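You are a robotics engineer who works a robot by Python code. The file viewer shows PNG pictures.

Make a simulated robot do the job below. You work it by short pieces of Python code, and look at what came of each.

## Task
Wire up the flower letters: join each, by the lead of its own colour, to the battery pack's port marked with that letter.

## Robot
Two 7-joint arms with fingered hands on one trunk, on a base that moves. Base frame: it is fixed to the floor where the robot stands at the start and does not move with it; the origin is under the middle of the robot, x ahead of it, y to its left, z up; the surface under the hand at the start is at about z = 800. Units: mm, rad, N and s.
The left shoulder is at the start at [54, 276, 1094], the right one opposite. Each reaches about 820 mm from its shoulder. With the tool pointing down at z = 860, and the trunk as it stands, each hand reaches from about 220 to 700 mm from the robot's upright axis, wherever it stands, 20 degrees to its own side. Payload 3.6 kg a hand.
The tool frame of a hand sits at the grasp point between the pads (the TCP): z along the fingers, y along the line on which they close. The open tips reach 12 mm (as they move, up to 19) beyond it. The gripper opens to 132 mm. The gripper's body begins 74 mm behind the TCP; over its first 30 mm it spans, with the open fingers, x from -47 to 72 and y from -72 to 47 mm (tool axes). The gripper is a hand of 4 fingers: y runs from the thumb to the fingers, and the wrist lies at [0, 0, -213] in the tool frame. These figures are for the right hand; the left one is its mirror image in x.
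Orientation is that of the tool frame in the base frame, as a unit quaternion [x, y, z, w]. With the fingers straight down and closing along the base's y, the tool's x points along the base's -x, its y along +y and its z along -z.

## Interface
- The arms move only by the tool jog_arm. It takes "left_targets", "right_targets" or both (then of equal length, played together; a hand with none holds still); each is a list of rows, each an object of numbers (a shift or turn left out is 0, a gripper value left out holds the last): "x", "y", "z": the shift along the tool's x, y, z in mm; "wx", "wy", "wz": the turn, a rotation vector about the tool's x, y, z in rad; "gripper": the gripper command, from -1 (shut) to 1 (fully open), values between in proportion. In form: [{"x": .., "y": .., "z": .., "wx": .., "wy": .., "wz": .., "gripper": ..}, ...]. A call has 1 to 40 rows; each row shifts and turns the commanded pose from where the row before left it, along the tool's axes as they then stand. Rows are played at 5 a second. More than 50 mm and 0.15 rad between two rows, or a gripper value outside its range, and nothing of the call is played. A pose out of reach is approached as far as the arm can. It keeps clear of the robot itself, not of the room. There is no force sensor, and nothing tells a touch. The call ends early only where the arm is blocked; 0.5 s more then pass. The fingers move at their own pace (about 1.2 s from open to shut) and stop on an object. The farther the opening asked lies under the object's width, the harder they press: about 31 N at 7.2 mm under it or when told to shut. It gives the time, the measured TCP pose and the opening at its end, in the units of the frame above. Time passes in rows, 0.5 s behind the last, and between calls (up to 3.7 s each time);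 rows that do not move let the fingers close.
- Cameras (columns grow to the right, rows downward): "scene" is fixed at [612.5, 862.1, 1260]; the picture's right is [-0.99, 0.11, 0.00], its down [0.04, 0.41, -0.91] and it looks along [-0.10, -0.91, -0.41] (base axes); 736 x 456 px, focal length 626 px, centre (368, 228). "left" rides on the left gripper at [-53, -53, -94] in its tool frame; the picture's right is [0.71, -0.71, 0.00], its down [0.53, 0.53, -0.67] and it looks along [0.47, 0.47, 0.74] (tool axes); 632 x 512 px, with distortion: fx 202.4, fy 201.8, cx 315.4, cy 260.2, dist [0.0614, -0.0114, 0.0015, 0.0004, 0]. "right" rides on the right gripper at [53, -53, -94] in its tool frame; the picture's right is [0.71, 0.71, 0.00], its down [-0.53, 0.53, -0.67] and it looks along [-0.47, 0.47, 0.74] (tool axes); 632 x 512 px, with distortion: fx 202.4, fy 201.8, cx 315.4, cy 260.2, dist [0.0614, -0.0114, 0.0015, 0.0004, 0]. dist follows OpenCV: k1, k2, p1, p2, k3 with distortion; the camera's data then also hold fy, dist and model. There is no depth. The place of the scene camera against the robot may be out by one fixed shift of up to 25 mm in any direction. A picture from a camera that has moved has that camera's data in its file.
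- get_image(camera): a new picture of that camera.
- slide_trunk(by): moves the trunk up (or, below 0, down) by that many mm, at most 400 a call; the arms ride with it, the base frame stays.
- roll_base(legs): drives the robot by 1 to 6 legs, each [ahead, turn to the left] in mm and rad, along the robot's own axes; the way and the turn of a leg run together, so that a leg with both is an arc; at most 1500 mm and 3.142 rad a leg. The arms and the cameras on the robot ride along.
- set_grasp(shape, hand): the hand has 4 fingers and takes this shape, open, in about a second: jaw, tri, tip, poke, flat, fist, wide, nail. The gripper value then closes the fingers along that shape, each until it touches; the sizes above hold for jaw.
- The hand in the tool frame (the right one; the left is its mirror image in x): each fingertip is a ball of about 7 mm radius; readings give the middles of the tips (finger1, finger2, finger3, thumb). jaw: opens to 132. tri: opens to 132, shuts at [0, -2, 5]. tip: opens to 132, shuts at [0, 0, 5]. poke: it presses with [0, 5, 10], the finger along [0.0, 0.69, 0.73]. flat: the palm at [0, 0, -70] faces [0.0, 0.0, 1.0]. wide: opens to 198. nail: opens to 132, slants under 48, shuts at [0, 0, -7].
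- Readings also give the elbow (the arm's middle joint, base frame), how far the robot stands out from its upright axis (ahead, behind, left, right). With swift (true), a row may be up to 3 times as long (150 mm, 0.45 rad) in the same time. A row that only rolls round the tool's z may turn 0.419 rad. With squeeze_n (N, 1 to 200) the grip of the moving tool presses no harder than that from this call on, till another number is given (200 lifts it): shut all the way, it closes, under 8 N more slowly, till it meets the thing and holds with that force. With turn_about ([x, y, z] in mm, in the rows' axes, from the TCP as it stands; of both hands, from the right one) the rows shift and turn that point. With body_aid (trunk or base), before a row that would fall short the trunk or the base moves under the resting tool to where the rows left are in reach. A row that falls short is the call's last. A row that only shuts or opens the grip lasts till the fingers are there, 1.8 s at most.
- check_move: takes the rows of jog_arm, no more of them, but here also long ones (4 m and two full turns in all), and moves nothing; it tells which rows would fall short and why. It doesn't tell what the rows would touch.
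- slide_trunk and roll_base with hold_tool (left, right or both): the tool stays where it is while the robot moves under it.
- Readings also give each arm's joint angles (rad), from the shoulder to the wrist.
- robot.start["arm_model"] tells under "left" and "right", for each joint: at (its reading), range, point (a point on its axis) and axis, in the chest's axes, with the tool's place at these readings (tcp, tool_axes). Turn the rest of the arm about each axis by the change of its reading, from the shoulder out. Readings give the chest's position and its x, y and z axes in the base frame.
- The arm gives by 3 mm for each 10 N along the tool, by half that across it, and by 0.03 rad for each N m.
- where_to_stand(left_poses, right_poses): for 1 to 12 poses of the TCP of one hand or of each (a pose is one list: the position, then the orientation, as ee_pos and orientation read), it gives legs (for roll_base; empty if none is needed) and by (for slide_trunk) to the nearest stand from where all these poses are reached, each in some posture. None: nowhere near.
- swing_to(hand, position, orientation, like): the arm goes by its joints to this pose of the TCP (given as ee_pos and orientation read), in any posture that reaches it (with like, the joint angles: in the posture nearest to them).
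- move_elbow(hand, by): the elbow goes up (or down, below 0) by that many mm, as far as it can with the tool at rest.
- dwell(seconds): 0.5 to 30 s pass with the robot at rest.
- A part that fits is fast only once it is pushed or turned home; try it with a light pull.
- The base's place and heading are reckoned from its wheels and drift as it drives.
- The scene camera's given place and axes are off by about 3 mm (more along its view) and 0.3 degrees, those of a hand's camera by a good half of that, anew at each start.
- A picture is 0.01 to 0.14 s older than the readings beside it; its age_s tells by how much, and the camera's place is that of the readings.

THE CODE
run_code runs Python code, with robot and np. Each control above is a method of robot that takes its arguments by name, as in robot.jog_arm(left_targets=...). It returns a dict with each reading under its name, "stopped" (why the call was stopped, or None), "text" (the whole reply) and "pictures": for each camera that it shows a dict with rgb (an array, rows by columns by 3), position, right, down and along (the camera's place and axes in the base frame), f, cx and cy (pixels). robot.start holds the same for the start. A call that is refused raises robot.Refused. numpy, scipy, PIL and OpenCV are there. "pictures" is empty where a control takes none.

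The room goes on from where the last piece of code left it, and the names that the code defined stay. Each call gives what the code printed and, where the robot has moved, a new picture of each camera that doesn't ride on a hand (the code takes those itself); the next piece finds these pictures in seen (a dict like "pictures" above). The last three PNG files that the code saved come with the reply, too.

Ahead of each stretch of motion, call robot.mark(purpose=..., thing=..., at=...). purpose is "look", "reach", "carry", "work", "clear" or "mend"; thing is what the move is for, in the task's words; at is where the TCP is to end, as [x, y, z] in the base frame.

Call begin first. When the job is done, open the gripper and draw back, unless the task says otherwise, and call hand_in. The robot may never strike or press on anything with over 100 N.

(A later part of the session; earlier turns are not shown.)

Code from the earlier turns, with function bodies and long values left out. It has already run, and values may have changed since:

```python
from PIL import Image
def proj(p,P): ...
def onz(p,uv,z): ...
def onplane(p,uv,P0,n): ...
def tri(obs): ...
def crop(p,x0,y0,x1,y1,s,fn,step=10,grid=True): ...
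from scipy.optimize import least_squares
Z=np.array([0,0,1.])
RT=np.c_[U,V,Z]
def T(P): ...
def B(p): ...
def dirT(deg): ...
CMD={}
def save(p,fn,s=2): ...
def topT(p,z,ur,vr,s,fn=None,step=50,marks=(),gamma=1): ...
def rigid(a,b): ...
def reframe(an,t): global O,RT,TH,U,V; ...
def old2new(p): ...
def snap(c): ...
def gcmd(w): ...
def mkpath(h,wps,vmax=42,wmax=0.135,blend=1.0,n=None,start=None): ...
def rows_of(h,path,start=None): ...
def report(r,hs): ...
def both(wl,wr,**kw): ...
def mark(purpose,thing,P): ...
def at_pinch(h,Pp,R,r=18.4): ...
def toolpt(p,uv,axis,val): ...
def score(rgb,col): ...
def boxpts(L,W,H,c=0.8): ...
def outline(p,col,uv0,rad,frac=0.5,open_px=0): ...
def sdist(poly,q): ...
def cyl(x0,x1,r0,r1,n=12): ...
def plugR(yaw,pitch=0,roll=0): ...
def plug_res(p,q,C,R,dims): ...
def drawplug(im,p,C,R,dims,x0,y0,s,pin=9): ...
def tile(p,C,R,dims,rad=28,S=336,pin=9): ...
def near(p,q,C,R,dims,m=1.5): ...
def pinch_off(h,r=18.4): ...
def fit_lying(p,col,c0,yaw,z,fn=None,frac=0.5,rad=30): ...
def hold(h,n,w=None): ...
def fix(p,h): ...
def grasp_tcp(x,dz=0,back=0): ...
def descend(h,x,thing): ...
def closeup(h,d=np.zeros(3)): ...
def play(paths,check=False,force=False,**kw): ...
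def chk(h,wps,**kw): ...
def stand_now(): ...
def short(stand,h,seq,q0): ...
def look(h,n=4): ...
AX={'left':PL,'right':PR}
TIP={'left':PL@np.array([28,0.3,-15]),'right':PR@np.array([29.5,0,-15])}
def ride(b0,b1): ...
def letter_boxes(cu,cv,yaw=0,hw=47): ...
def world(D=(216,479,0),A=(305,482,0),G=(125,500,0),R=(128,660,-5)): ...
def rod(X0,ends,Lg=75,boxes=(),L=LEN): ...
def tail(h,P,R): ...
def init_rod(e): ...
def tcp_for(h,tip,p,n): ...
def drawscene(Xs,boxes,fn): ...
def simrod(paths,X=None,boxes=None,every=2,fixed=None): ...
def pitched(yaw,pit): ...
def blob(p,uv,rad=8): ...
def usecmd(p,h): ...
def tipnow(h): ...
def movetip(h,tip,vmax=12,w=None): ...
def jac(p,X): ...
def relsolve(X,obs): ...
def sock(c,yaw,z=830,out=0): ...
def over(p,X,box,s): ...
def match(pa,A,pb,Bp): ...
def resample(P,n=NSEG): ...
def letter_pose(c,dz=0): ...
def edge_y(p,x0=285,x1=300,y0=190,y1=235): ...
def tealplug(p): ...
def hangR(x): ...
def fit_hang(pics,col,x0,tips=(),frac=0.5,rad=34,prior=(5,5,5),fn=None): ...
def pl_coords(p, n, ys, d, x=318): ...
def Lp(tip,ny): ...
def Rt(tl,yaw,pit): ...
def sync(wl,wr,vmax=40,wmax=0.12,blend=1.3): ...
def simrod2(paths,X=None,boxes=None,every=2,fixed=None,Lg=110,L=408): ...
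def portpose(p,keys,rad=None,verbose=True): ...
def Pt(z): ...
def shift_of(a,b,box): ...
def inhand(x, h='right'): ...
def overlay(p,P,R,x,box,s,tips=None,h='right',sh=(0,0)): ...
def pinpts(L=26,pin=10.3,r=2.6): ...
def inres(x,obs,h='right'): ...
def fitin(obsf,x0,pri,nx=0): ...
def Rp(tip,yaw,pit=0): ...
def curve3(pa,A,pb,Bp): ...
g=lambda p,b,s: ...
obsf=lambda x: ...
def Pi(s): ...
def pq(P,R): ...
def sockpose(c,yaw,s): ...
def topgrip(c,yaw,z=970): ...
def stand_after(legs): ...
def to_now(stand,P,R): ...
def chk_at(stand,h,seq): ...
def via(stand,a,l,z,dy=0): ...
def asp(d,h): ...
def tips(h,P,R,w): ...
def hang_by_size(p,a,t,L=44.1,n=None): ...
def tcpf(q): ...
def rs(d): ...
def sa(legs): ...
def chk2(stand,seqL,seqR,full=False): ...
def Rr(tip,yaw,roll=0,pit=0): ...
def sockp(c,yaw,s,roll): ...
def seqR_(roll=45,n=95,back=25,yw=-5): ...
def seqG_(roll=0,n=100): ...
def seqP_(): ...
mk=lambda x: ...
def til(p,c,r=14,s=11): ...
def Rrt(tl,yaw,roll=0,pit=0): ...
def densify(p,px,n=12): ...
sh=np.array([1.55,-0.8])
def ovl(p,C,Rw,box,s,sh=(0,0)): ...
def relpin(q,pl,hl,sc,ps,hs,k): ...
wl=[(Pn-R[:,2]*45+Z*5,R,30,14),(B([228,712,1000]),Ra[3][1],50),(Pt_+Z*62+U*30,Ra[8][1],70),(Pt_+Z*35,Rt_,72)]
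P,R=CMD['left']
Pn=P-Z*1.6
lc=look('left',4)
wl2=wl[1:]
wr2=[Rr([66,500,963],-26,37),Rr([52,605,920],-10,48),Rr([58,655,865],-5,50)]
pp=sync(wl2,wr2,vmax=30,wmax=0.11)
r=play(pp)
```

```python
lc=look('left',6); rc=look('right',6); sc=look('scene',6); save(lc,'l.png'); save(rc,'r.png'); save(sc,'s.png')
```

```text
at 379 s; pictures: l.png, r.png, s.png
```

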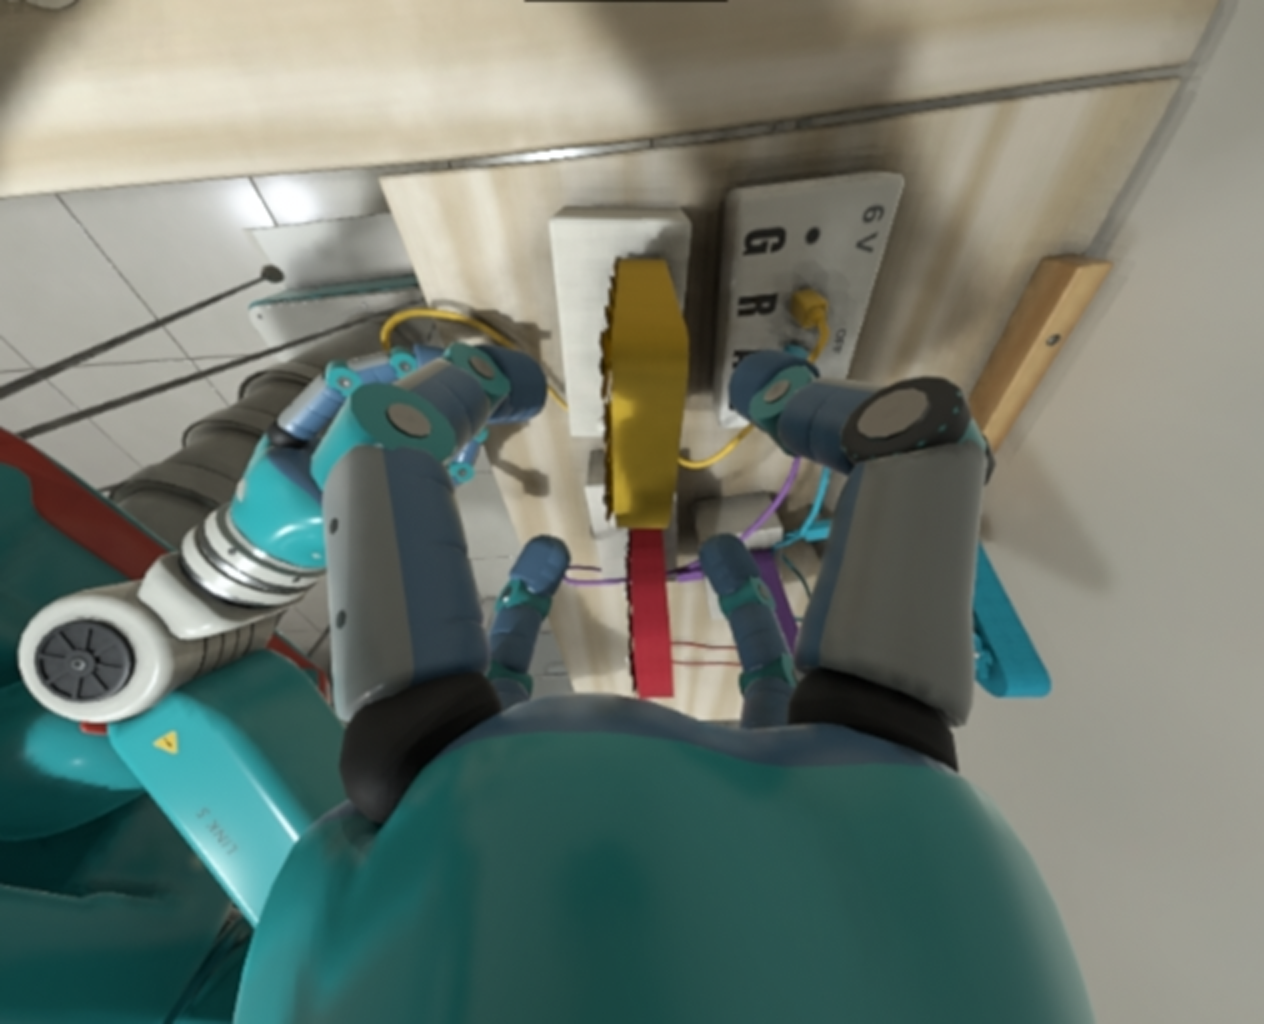

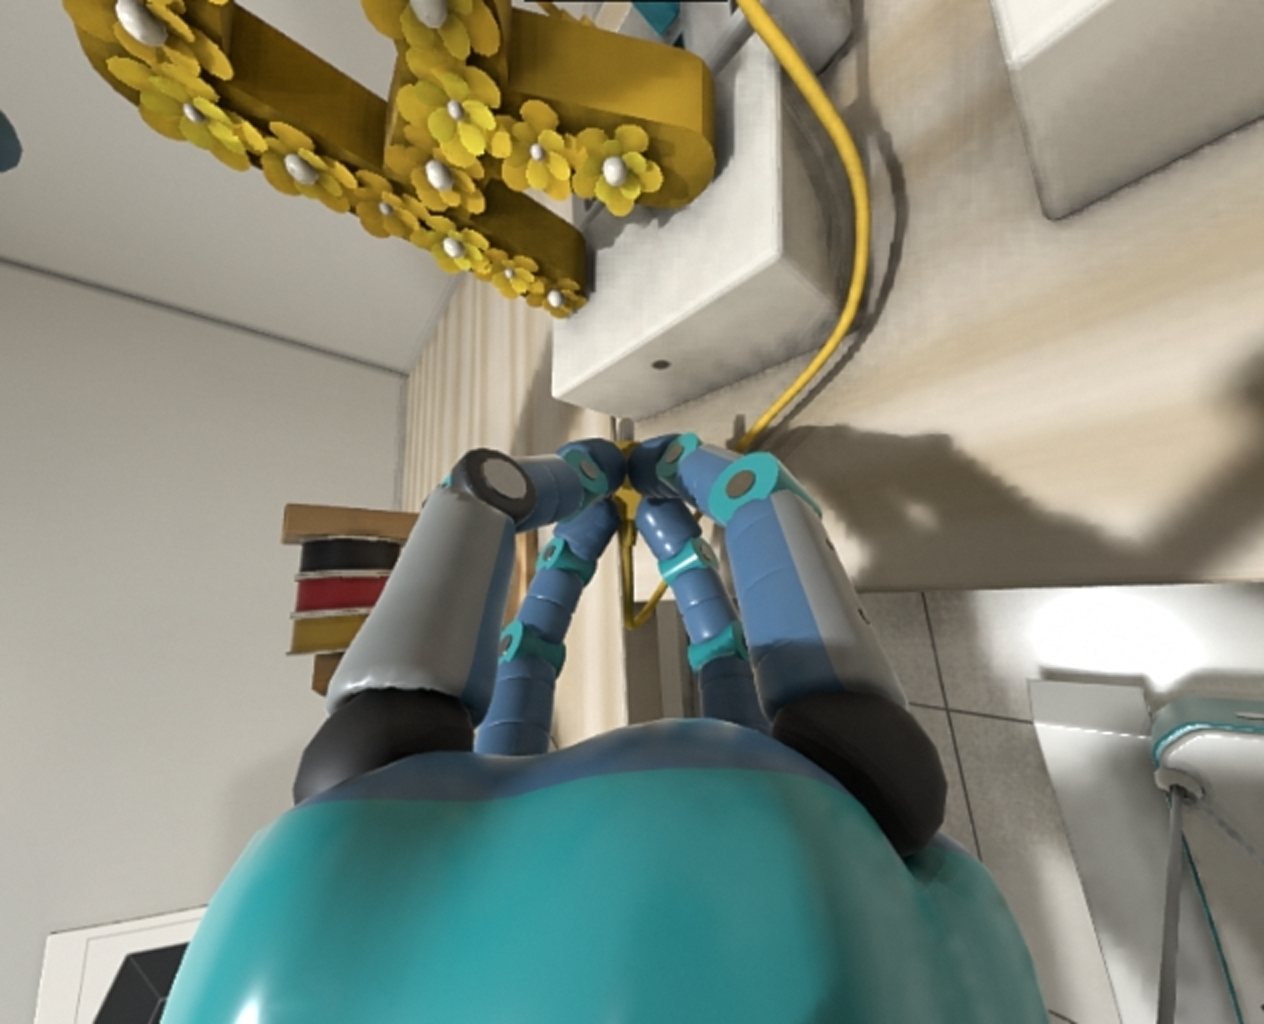

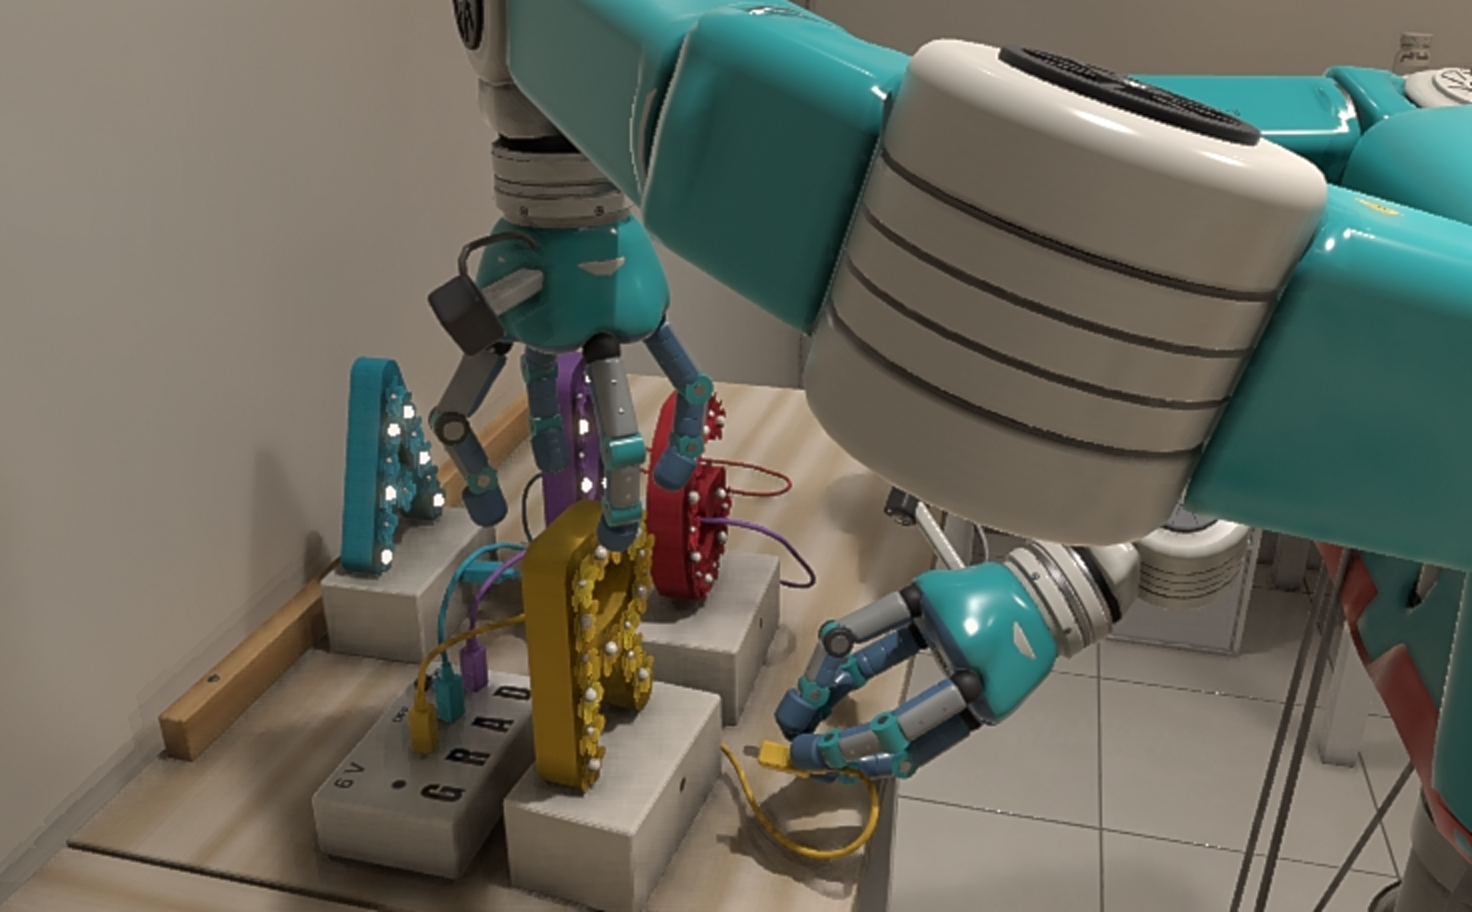

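```python
lcu=usecmd(lc,'left'); rcu=usecmd(rc,'right')
a=crop(lc,285,120,365,275,6,'x.png',10); b=crop(sc,330,355,415,410,11,'x.png',5); c=crop(rc,295,170,350,280,8,'x.png',5)
H=930; pad=lambda i:np.vstack([i,np.zeros((H-len(i),i.shape[1],3),np.uint8)])
Image.fromarray(np.hstack([pad(a),pad(b),pad(c)])).save('b.png')
hs=blob(sc,(341,392),7); hr=blob(rc,(330,182),9); print(hs,hr)
print('sock via right',T(onplane(rcu,hr[0],B([94,661,0]),dirT(-5))),T(onz(rcu,hr[0],837)))
print('tri',T(tri([(rcu,hr[0]),(sc,hs[0]-sh)])[0]),tri([(rcu,hr[0]),(sc,hs[0]-sh)])[1])
print(T(rc['tcp'][0]),T(CMD['right'][0]),T(lc['tcp'][0]),T(CMD['left'][0]))
```

```text
(array([340.8 , 391.83]), array([2.5 , 6.38])) (array([330.12, 181.92]), array([8.38, 4.12]))
sock via right [ 94.13 662.44 839.73] [ 96.44 665.05 837.  ]
tri [ 94.48 663.08 839.  ] [array([0.1, 0.3]), array([-0.2, -0.2])]
[ 31.37 644.52 872.99] [ 30.2  647.05 873.68] [ 138.42  663.02 1007.91] [ 136.6   663.45 1006.81]
at 379 s; pictures: x.png, b.png
```

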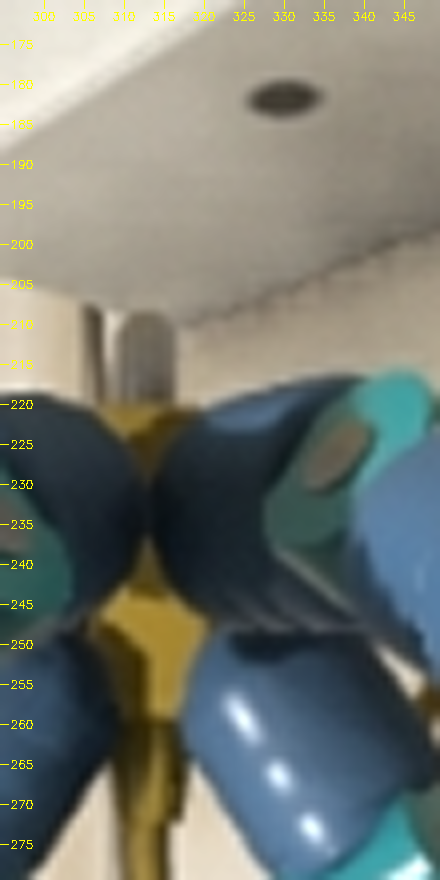

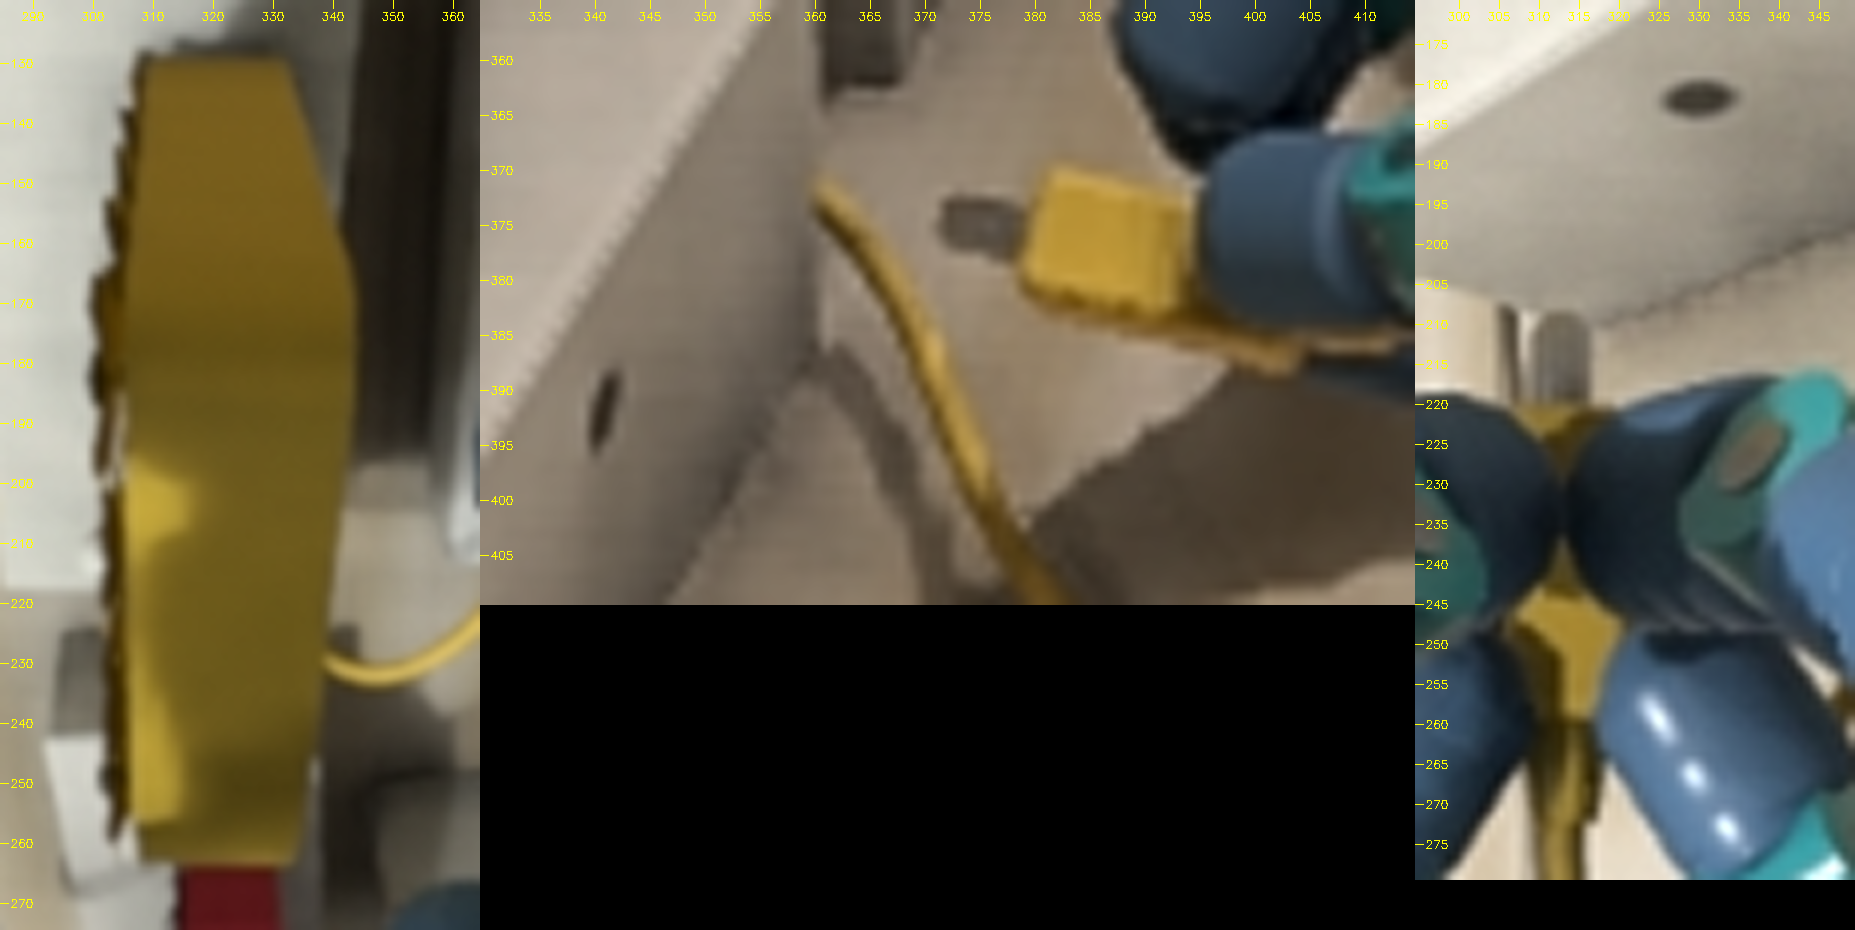

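```python
H=tri([(rcu,hr[0]),(sc,hs[0]-sh)])[0]
shs=hs[0]-proj(sc,H)[0]; shr=hr[0]-proj(rcu,H)[0]; print(shs,shr)
PR=CMD['right']
obs=[(sc,PR,[(381.8,369.9),(387,370.9),(393,372.3),(379.8,374),(378.6,379.5),(380.3,382.8),(386,384.4),(394,386.3),(402,388.3)],[(371.4,374.8),(373,372.5),(373,377.2),(377,372.9),(377,378)],shs,2.0),
     (rcu,PR,[(309,220.2),(313,220.2),(317,220.3)],[(313,208.5),(309.3,214),(316.6,214),(309.3,218),(316.6,218)],shr,2.0)]
def resf(x):
    c,M=inhand(x); C=PR[0]+PR[1]@c; Rw=PR[1]@M
    return np.r_[inres(x,obs),(proj(rcu,C-Rw[:,0]*20.8)[0]+shr-[313,273])*1.0,(x-[4,0,-13.5,0,0,0])/[10,10,10,10,10,6]]
s=least_squares(resf,np.array([4,0,-13.5,0,0,0.])); x=s.x; print(x,np.sqrt(np.diag(np.linalg.inv(s.jac.T@s.jac))),s.fun.round(1))
Image.fromarray(np.hstack([overlay(sc,*PR,x,(360,355,420,410),14,sh=shs),overlay(rcu,*PR,x,(285,200,340,277),10,sh=shr)])).save('b.png')
for uv in [(305.2,185),(343.5,185),(306,240),(337.5,240),(322,180),(322,240)]: print(uv,T(onz(lcu,uv,984)))
```

```text
[ 1.7 -0.6] [-0.08 -0.27]
[  9.13   1.07 -17.69  -0.43  -0.24  -2.71] [0.15 0.3  0.21 0.95 0.92 2.66] [ 0.5 -0.1 -0.3  1.5  1.1  0.7 -0.4 -0.2  0.1 -0.5 -0.3 -0.4 -0.  -0.7
  0.4  0.3  0.1 -1.6 -0.2 -0.2 -0.3 -0.1 -0.7 -1.9  0.5  0.1 -0.4 -0.
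 -0.  -0.5]
(305.2, 185) [131.16 692.76 984.  ]
(343.5, 185) [153.32 690.84 984.  ]
(306, 240) [127.02 653.54 984.  ]
(337.5, 240) [149.45 651.65 984.  ]
(322, 180) [141.06 694.78 984.  ]
(322, 240) [138.42 652.58 984.  ]
at 379 s; pictures: x.png, b.png
```

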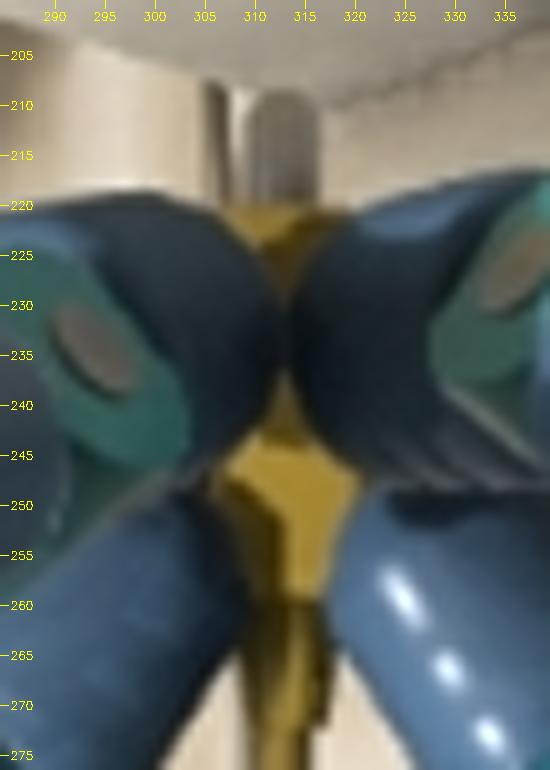

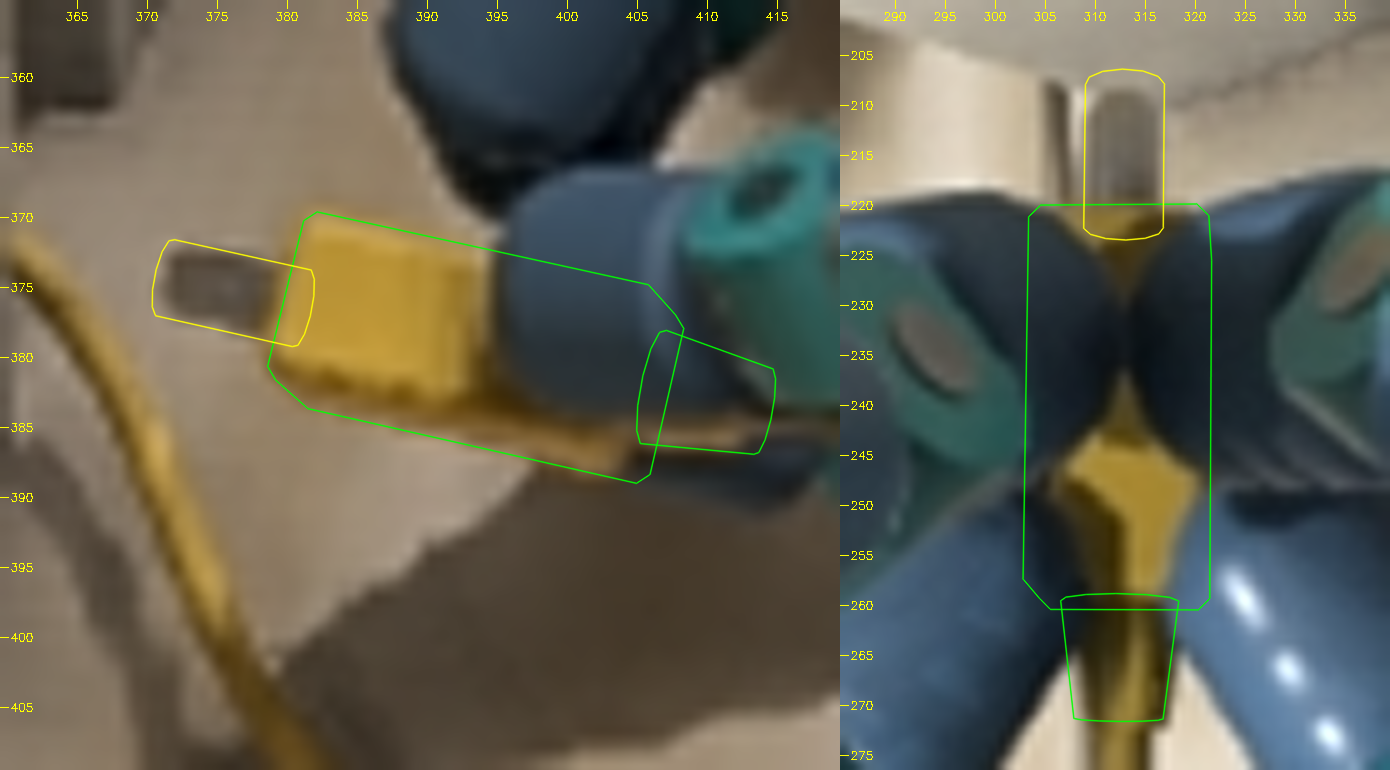

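```python
c,M=inhand(x); AX['right']=M.copy(); TIP['right']=c+M[:,0]*23.3
HR=T(H); dR=dirT(-5)@RT
def sockR(s,roll=47): return Rr(HR+dR*s,-5,roll)
Pl=B([138.3,668,973]); Rl=CMD['left'][1]
pp=sync([(Pl+Z*12,Rl,70,14),(Pl,Rl,62,10)],[(*sockR(-22),None,14),(*sockR(-7),None,8)],blend=0.9)
mark('reach','top of letter R (to steady it)',Pl)
r=play(pp)
r=play({'left':[(Pl,Rl,50),(Pl,Rl,0)]}); print(r['left_fingertips'])
mark('work','letter R (hold it down)',Pl-Z*6)
r=play({'left':mkpath('left',[(Pl-Z*6,Rl,None,3)],blend=0.5)})
```

```text
left tcp [138.25 668.27 973.4 ] err [-0.05  0.27  0.4 ] rot [6. 0. 2.] gap 61.0 q [ 1.71  0.88 -1.31  1.46 -1.36  1.65  1.61] el [ -62.  879. 1163.]
right tcp [ 54.41 650.67 848.4 ] err [ 0.38 -1.63 -1.19] rot [ 2.  4. -1.] gap 6.1 q [ 1.74  0.02 -1.77  1.67  0.33 -1.32 -0.89] el [ -30.  320. 1084.]
left tcp [137.94 668.79 974.5 ] err [-0.36  0.79  1.5 ] rot [6. 0. 2.] gap 42.8 q [ 1.71  0.87 -1.3   1.46 -1.36  1.65  1.61] el [ -62.  879. 1163.]
[[-24.1, 0.3, 6.6], [-0.2, 24.0, 6.0], [29.2, -0.2, 5.3], [-0.6, -30.5, 5.3]]
left tcp [137.55 668.96 972.7 ] err [-0.75  0.96  5.7 ] rot [ 1.  4. -2.] gap 40.7 q [ 1.7   0.88 -1.3   1.45 -1.36  1.64  1.61] el [ -61.  881. 1162.]
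at 382 s; pictures: scene
```

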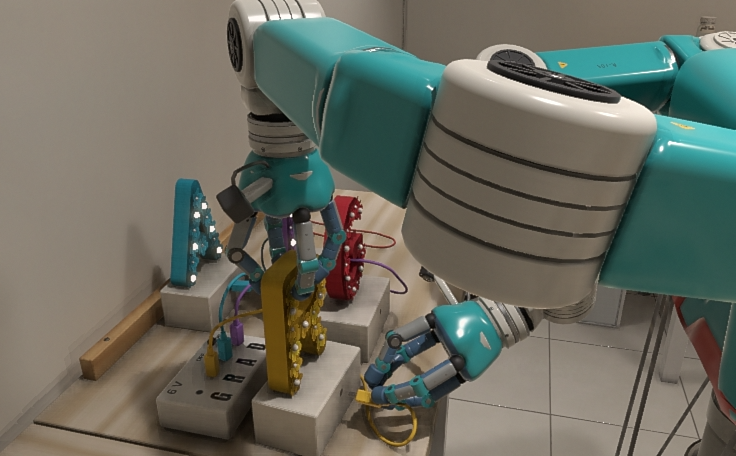

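```python
lc=look('left',4); rc=look('right',8); sc=look('scene',10)
b=crop(sc,325,370,390,415,14,'x.png',5); c=crop(rc,290,180,340,243,10,'x.png',5)
Image.fromarray(np.hstack([b,c])).save('b.png'); save(sc,'s.png')
print(T(rc['tcp'][0]),T(CMD['right'][0]),T(lc['tcp'][0]),T(CMD['left'][0]))
```

```text
[ 52.43 649.81 848.39] [ 54.03 652.3  849.59] [138.1  668.28 972.51] [138.3 668.  967. ]
at 382 s; pictures: x.png, b.png, s.png
```

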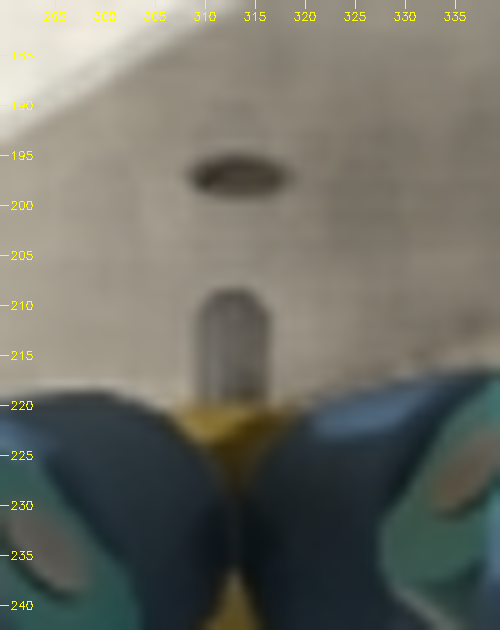

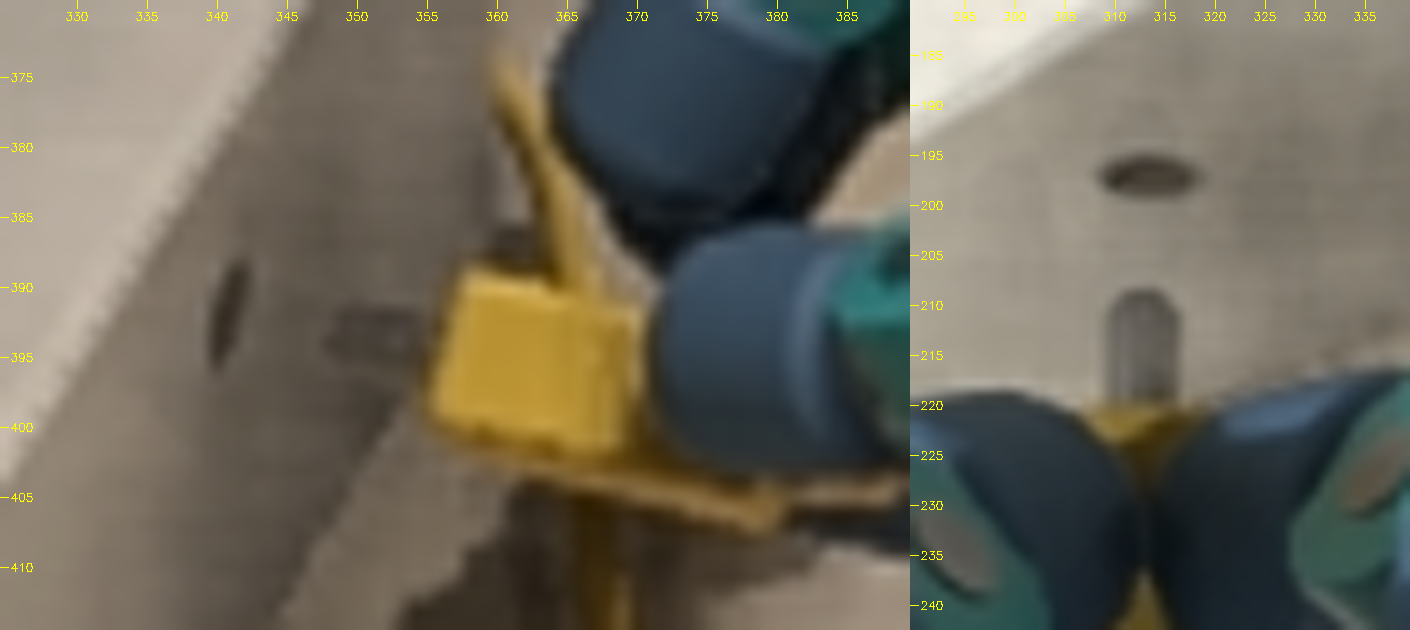

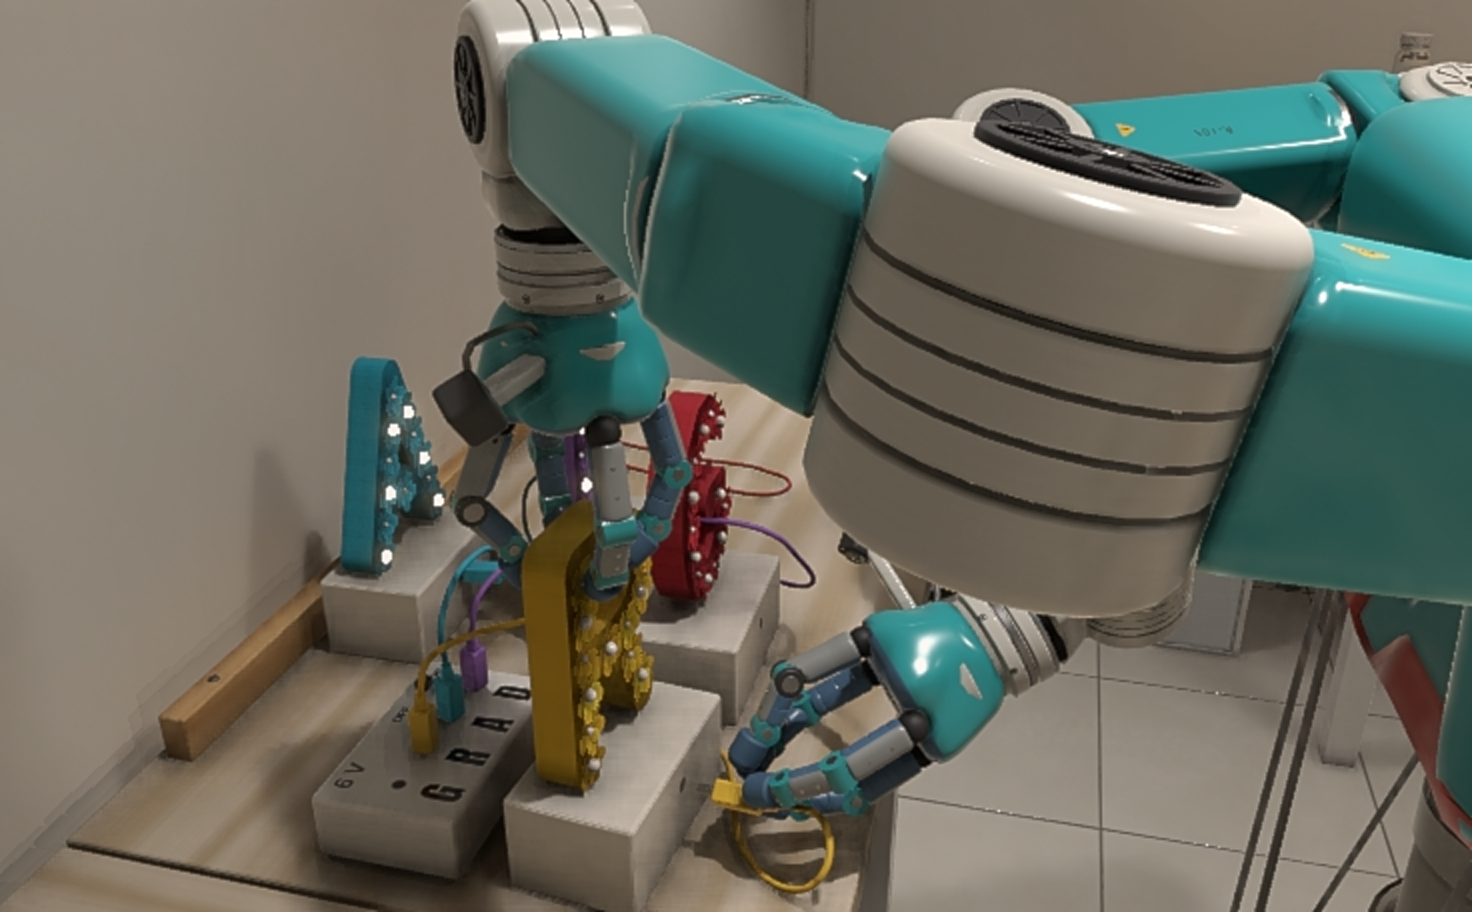

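```python
rcu=usecmd(rc,'right'); hs=blob(sc,(341,392),7)[0]; hr=blob(rc,(313,197),8)[0]; print(hs,hr)
def relpin2(pa,pinA,hA,pb,pinB,hB,H):
    X,e=tri([(pa,np.array(pinA)-hA+proj(pa,H)[0]),(pb,np.array(pinB)-hB+proj(pb,H)[0])]); return X-H,e
d,e=relpin2(rcu,(312.9,208.3),hr,sc,(347.9,393.2),hs,B(HR)); F=np.c_[dirT(-5),dirT(85),Z]; print(d@F,e)
# from the in-hand fit, with the hole triangulated anew
H2,e=tri([(rcu,hr),(sc,hs-shs)]); print(T(H2),e,(B(tipnow('right'))-H2)@F)
print(chk('right',[(CMD['right'][0]+dirT(-5)*25,CMD['right'][1])],vmax=4))
```

```text
[340.81 391.92] [313.46 197.19]
[-7.93  0.03  0.47] [array([-0.1, -0.3]), array([0.2, 0.1])]
[ 94.91 662.68 838.87] [array([0.2, 0.6]), array([-0.3, -0.3])] [-7.46  0.36  0.13]
every row is in reach
at 382 s; pictures: scene
```

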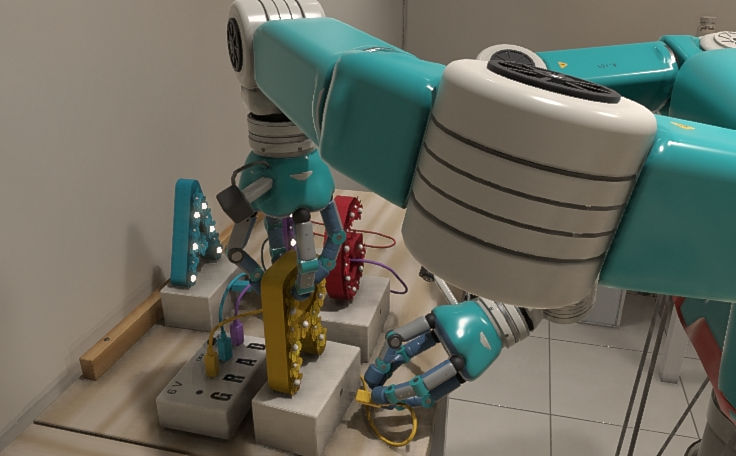

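```python
P,R=CMD['right']; PS0=P+F@np.array([0,-0.2,-0.3])
P1=PS0+dirT(-5)*15
mark('work','yellow plug into the socket of R',P1)
r=play({'right':mkpath('right',[(PS0+dirT(-5)*3,R,None,2.5),(P1,R,None,2.5)],blend=0.5)}); print(r['right_fingertips'])
```

```text
right tcp [ 64.69 650.18 848.6 ] err [-4.27 -0.62 -0.69] rot [2. 9. 5.] gap 6.1 q [ 1.74  0.04 -1.78  1.65  0.33 -1.28 -0.9 ] el [ -26.  318. 1086.]
[[10.7, 0.1, 5.1], [0.2, 13.8, 7.2], [-13.9, 0.0, 5.0], [0.4, -10.1, 5.0]]
at 384 s; pictures: scene
```

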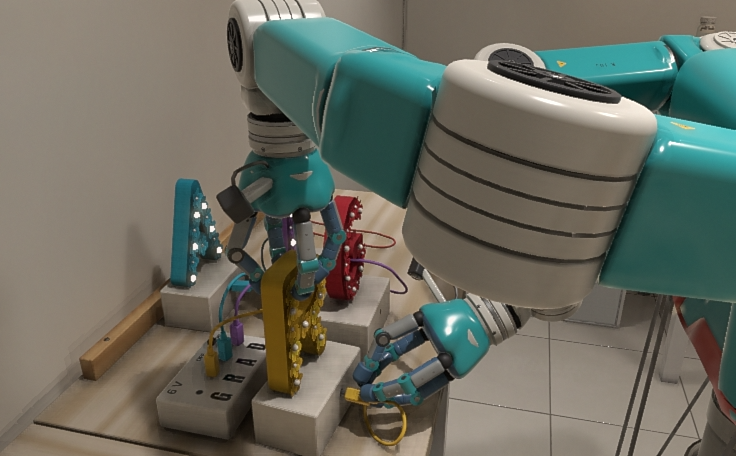

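```python
rc=look('right',6); sc=look('scene',6)
b=crop(sc,325,370,390,415,14,'x.png',5); c=crop(rc,290,180,340,243,10,'x.png',5)
Image.fromarray(np.hstack([b,c])).save('b.png')
print((rc['tcp'][0]-CMD['right'][0])@F)
```

```text
[-1.83 -2.12 -0.28]
at 384 s; pictures: x.png, b.png
```

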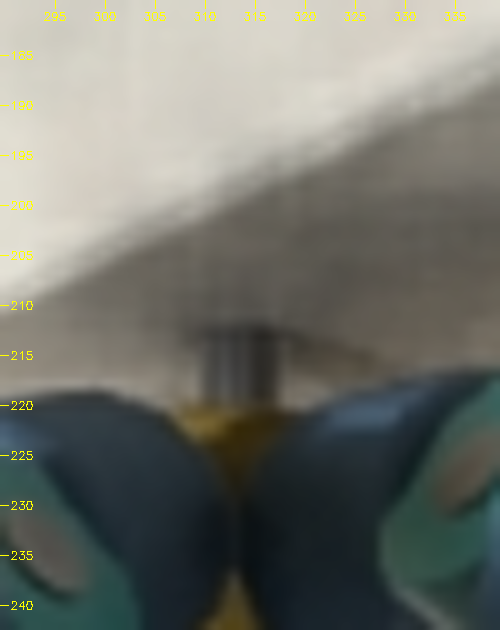

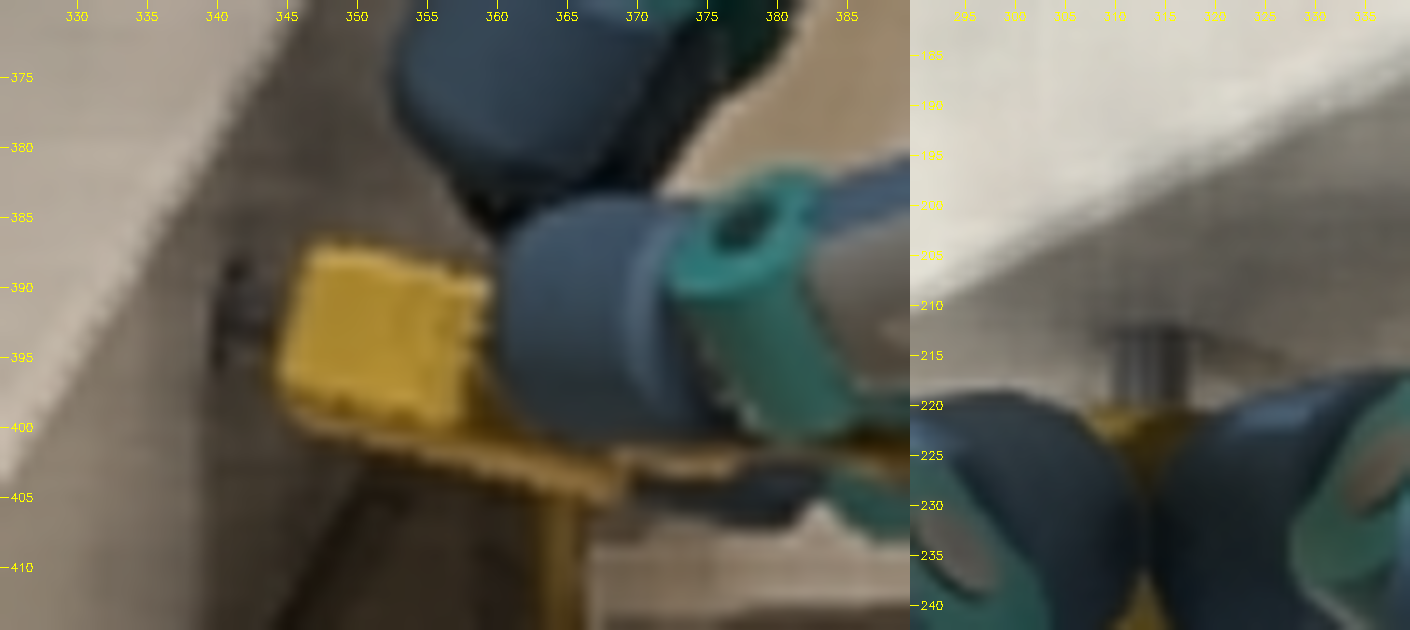

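```python
P1=PS0+dirT(-5)*24
mark('work','yellow plug into the socket of R',P1)
r=play({'right':mkpath('right',[(P1,R,None,2.5)],blend=0.5)}); print(r['right_fingertips'])
```

```text
right tcp [ 72.6  649.72 847.8 ] err [-5.32 -0.29 -1.49] rot [-5.  5.  8.] gap 6.2 q [ 1.74  0.04 -1.78  1.63  0.33 -1.26 -0.92] el [ -27.  315. 1086.]
[[10.7, 0.1, 5.1], [0.2, 13.8, 7.2], [-13.9, 0.0, 5.0], [0.4, -10.1, 5.0]]
at 386 s; pictures: scene
```

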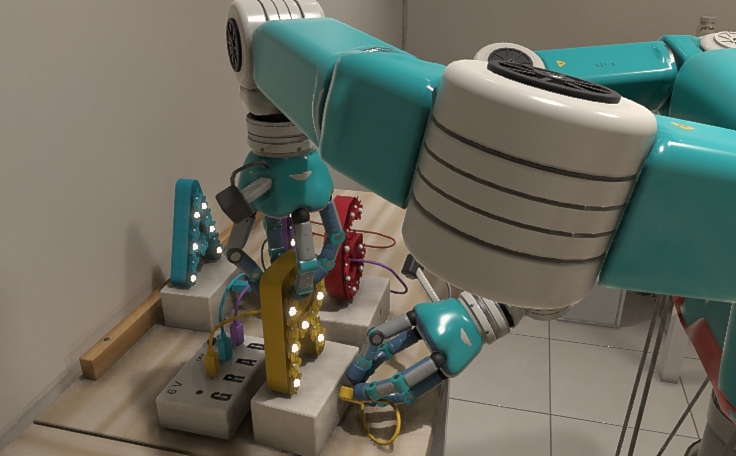

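```python
rc=look('right',6); sc=look('scene',6)
b=crop(sc,325,370,390,415,14,'x.png',5); c=crop(rc,290,180,340,243,10,'x.png',5)
Image.fromarray(np.hstack([b,c])).save('b.png')
print((rc['tcp'][0]-CMD['right'][0])@F)
```

```text
[-4.92 -1.57 -1.17]
at 386 s; pictures: x.png, b.png
```

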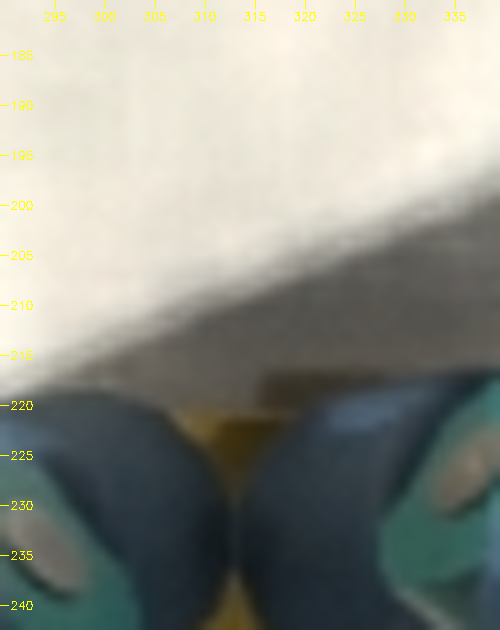

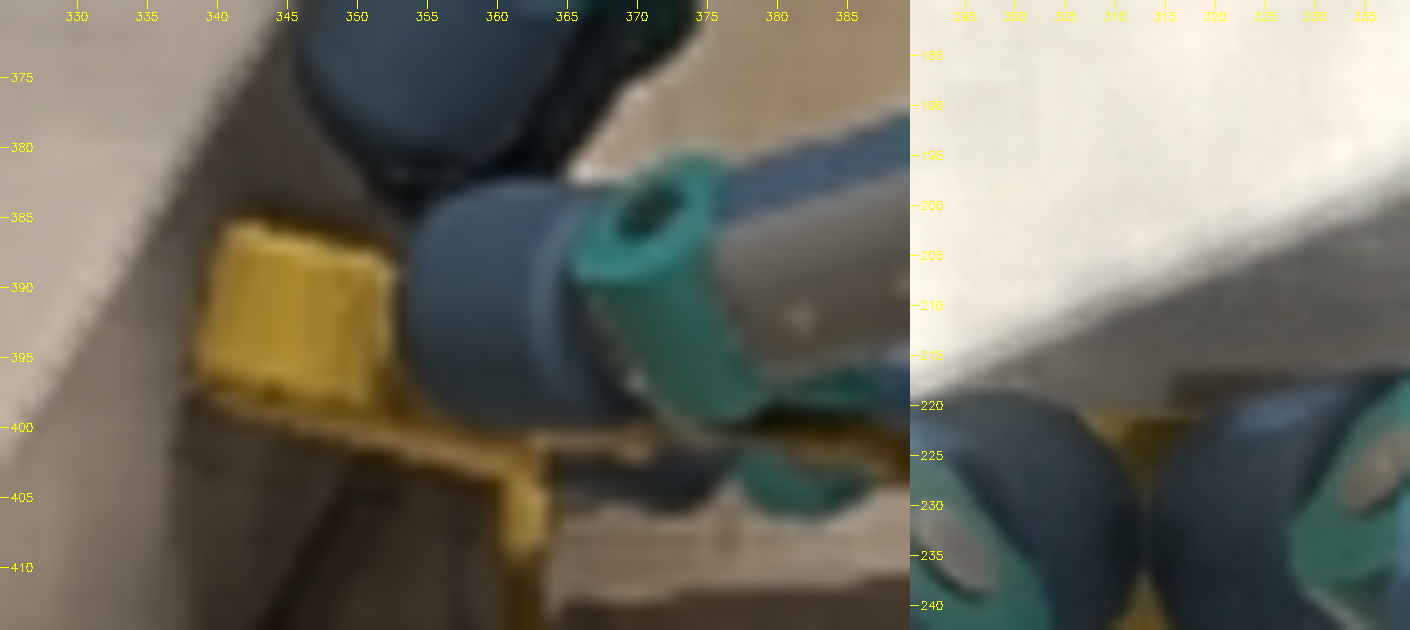

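```python
P1=PS0+dirT(-5)*16.8
mark('work','yellow plug in the socket of R (light pull)',P1)
r=play({'right':mkpath('right',[(P1,R,None,3)],blend=0.5)})
sc=look('scene',4); crop(sc,270,290,390,420,6,'b.png',10)
```

```text
right tcp [ 72.5  649.15 848.3 ] err [ 1.75 -1.49 -0.99] rot [-4.  1. -3.] gap 6.2 q [ 1.74  0.04 -1.78  1.63  0.33 -1.28 -0.91] el [ -28.  317. 1083.]
at 387 s; pictures: scene, b.png
```

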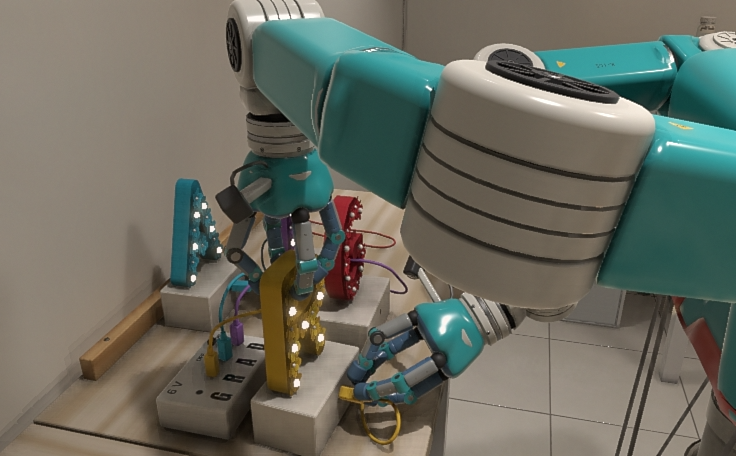

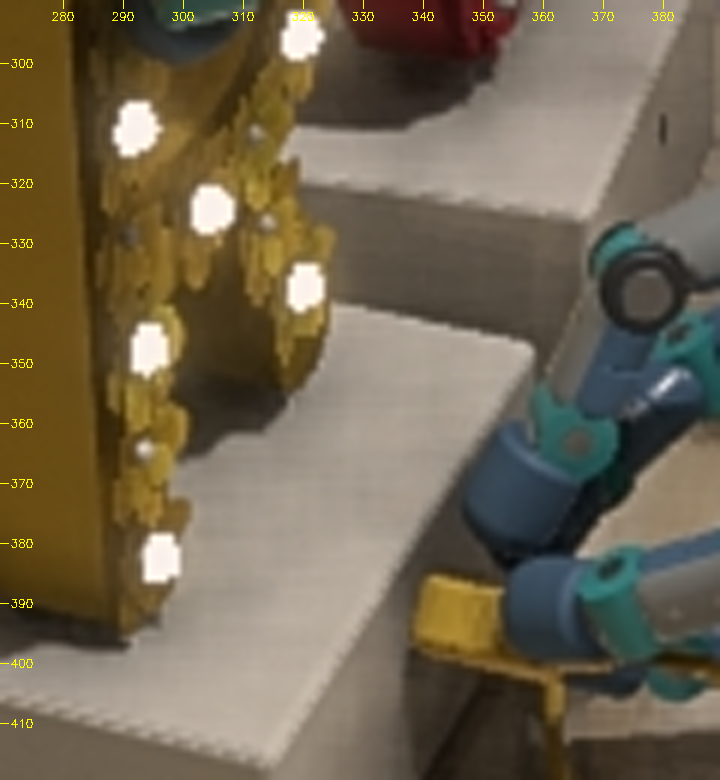

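```python
Pn=PS0+dirT(-5)*18.3; R=CMD['right'][1]; Pl,Rl=CMD['left']; Pl=Pl+Z*6
mark('clear','yellow plug and letter R',Pn-R[:,2]*45)
r=play({'right':[(Pn,R,16),(Pn-dirT(-5)*0.3,R,27)],'left':[(Pl-Z*2,Rl,0),(Pl,Rl,0)]}); print(r['right_fingertips'])
pp=sync([(Pl+Z*1,Rl,64,2),(Pl+Z*45,Rl,66,16)],[(Pn-R[:,2]*14,R,28,6),(Pn-R[:,2]*55+Z*10,R,34,16)],blend=0.8)
pp['left']=[(p,q,max(w,min(64,44+10*i))) for i,(p,q,w) in enumerate(pp['left'])]
print([(round(T(p)[2]),round(w)) for p,q,w in pp['left']])
r=play(pp)
```

```text
right tcp [ 73.34 651.41 847.8 ] err [ 1.39  0.87 -1.49] rot [-5. -0. -2.] gap 25.9 q [ 1.74  0.04 -1.78  1.63  0.33 -1.27 -0.91] el [ -28.  317. 1083.]
left tcp [137.88 668.12 972.  ] err [-0.42  0.12 -1.  ] rot [ 4.  7. -0.] gap 40.8 q [ 1.7   0.88 -1.3   1.46 -1.36  1.65  1.61] el [ -61.  880. 1160.]
[[18.5, 0.1, 4.4], [0.2, 14.2, 1.7], [-13.7, 0.1, 1.6], [-0.2, -19.5, 4.4]]
[(973, 44), (973, 54), (975, 64), (986, 65), (1001, 65), (1015, 66), (1018, 66)]
left tcp [ 140.35  670.59 1018.  ] err [2.05 2.59 0.  ] rot [ 6. -1. -0.] gap 65.8 q [ 1.77  0.88 -1.28  1.4  -1.32  1.73  1.58] el [ -64.  873. 1182.]
right tcp [ 26.66 625.24 882.7 ] err [-1.96 -1.12  0.21] rot [-4.  1.  1.] gap 32.2 q [ 1.79  0.1  -1.72  1.88  0.37 -1.45 -0.89] el [ -24.  304. 1109.]
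at 390 s; pictures: scene
```

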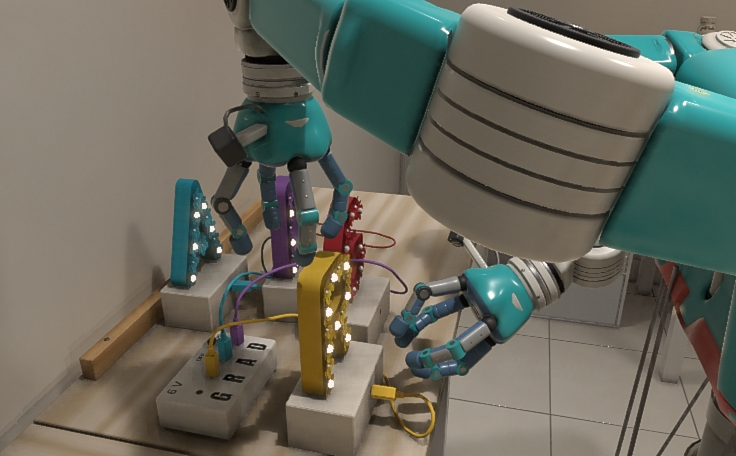

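```python
lc=look('left',4); rc=look('right',4); sc=look('scene',4); save(lc,'l.png'); save(rc,'r.png'); save(sc,'s.png')
```

```text
at 390 s; pictures: l.png, r.png, s.png
```

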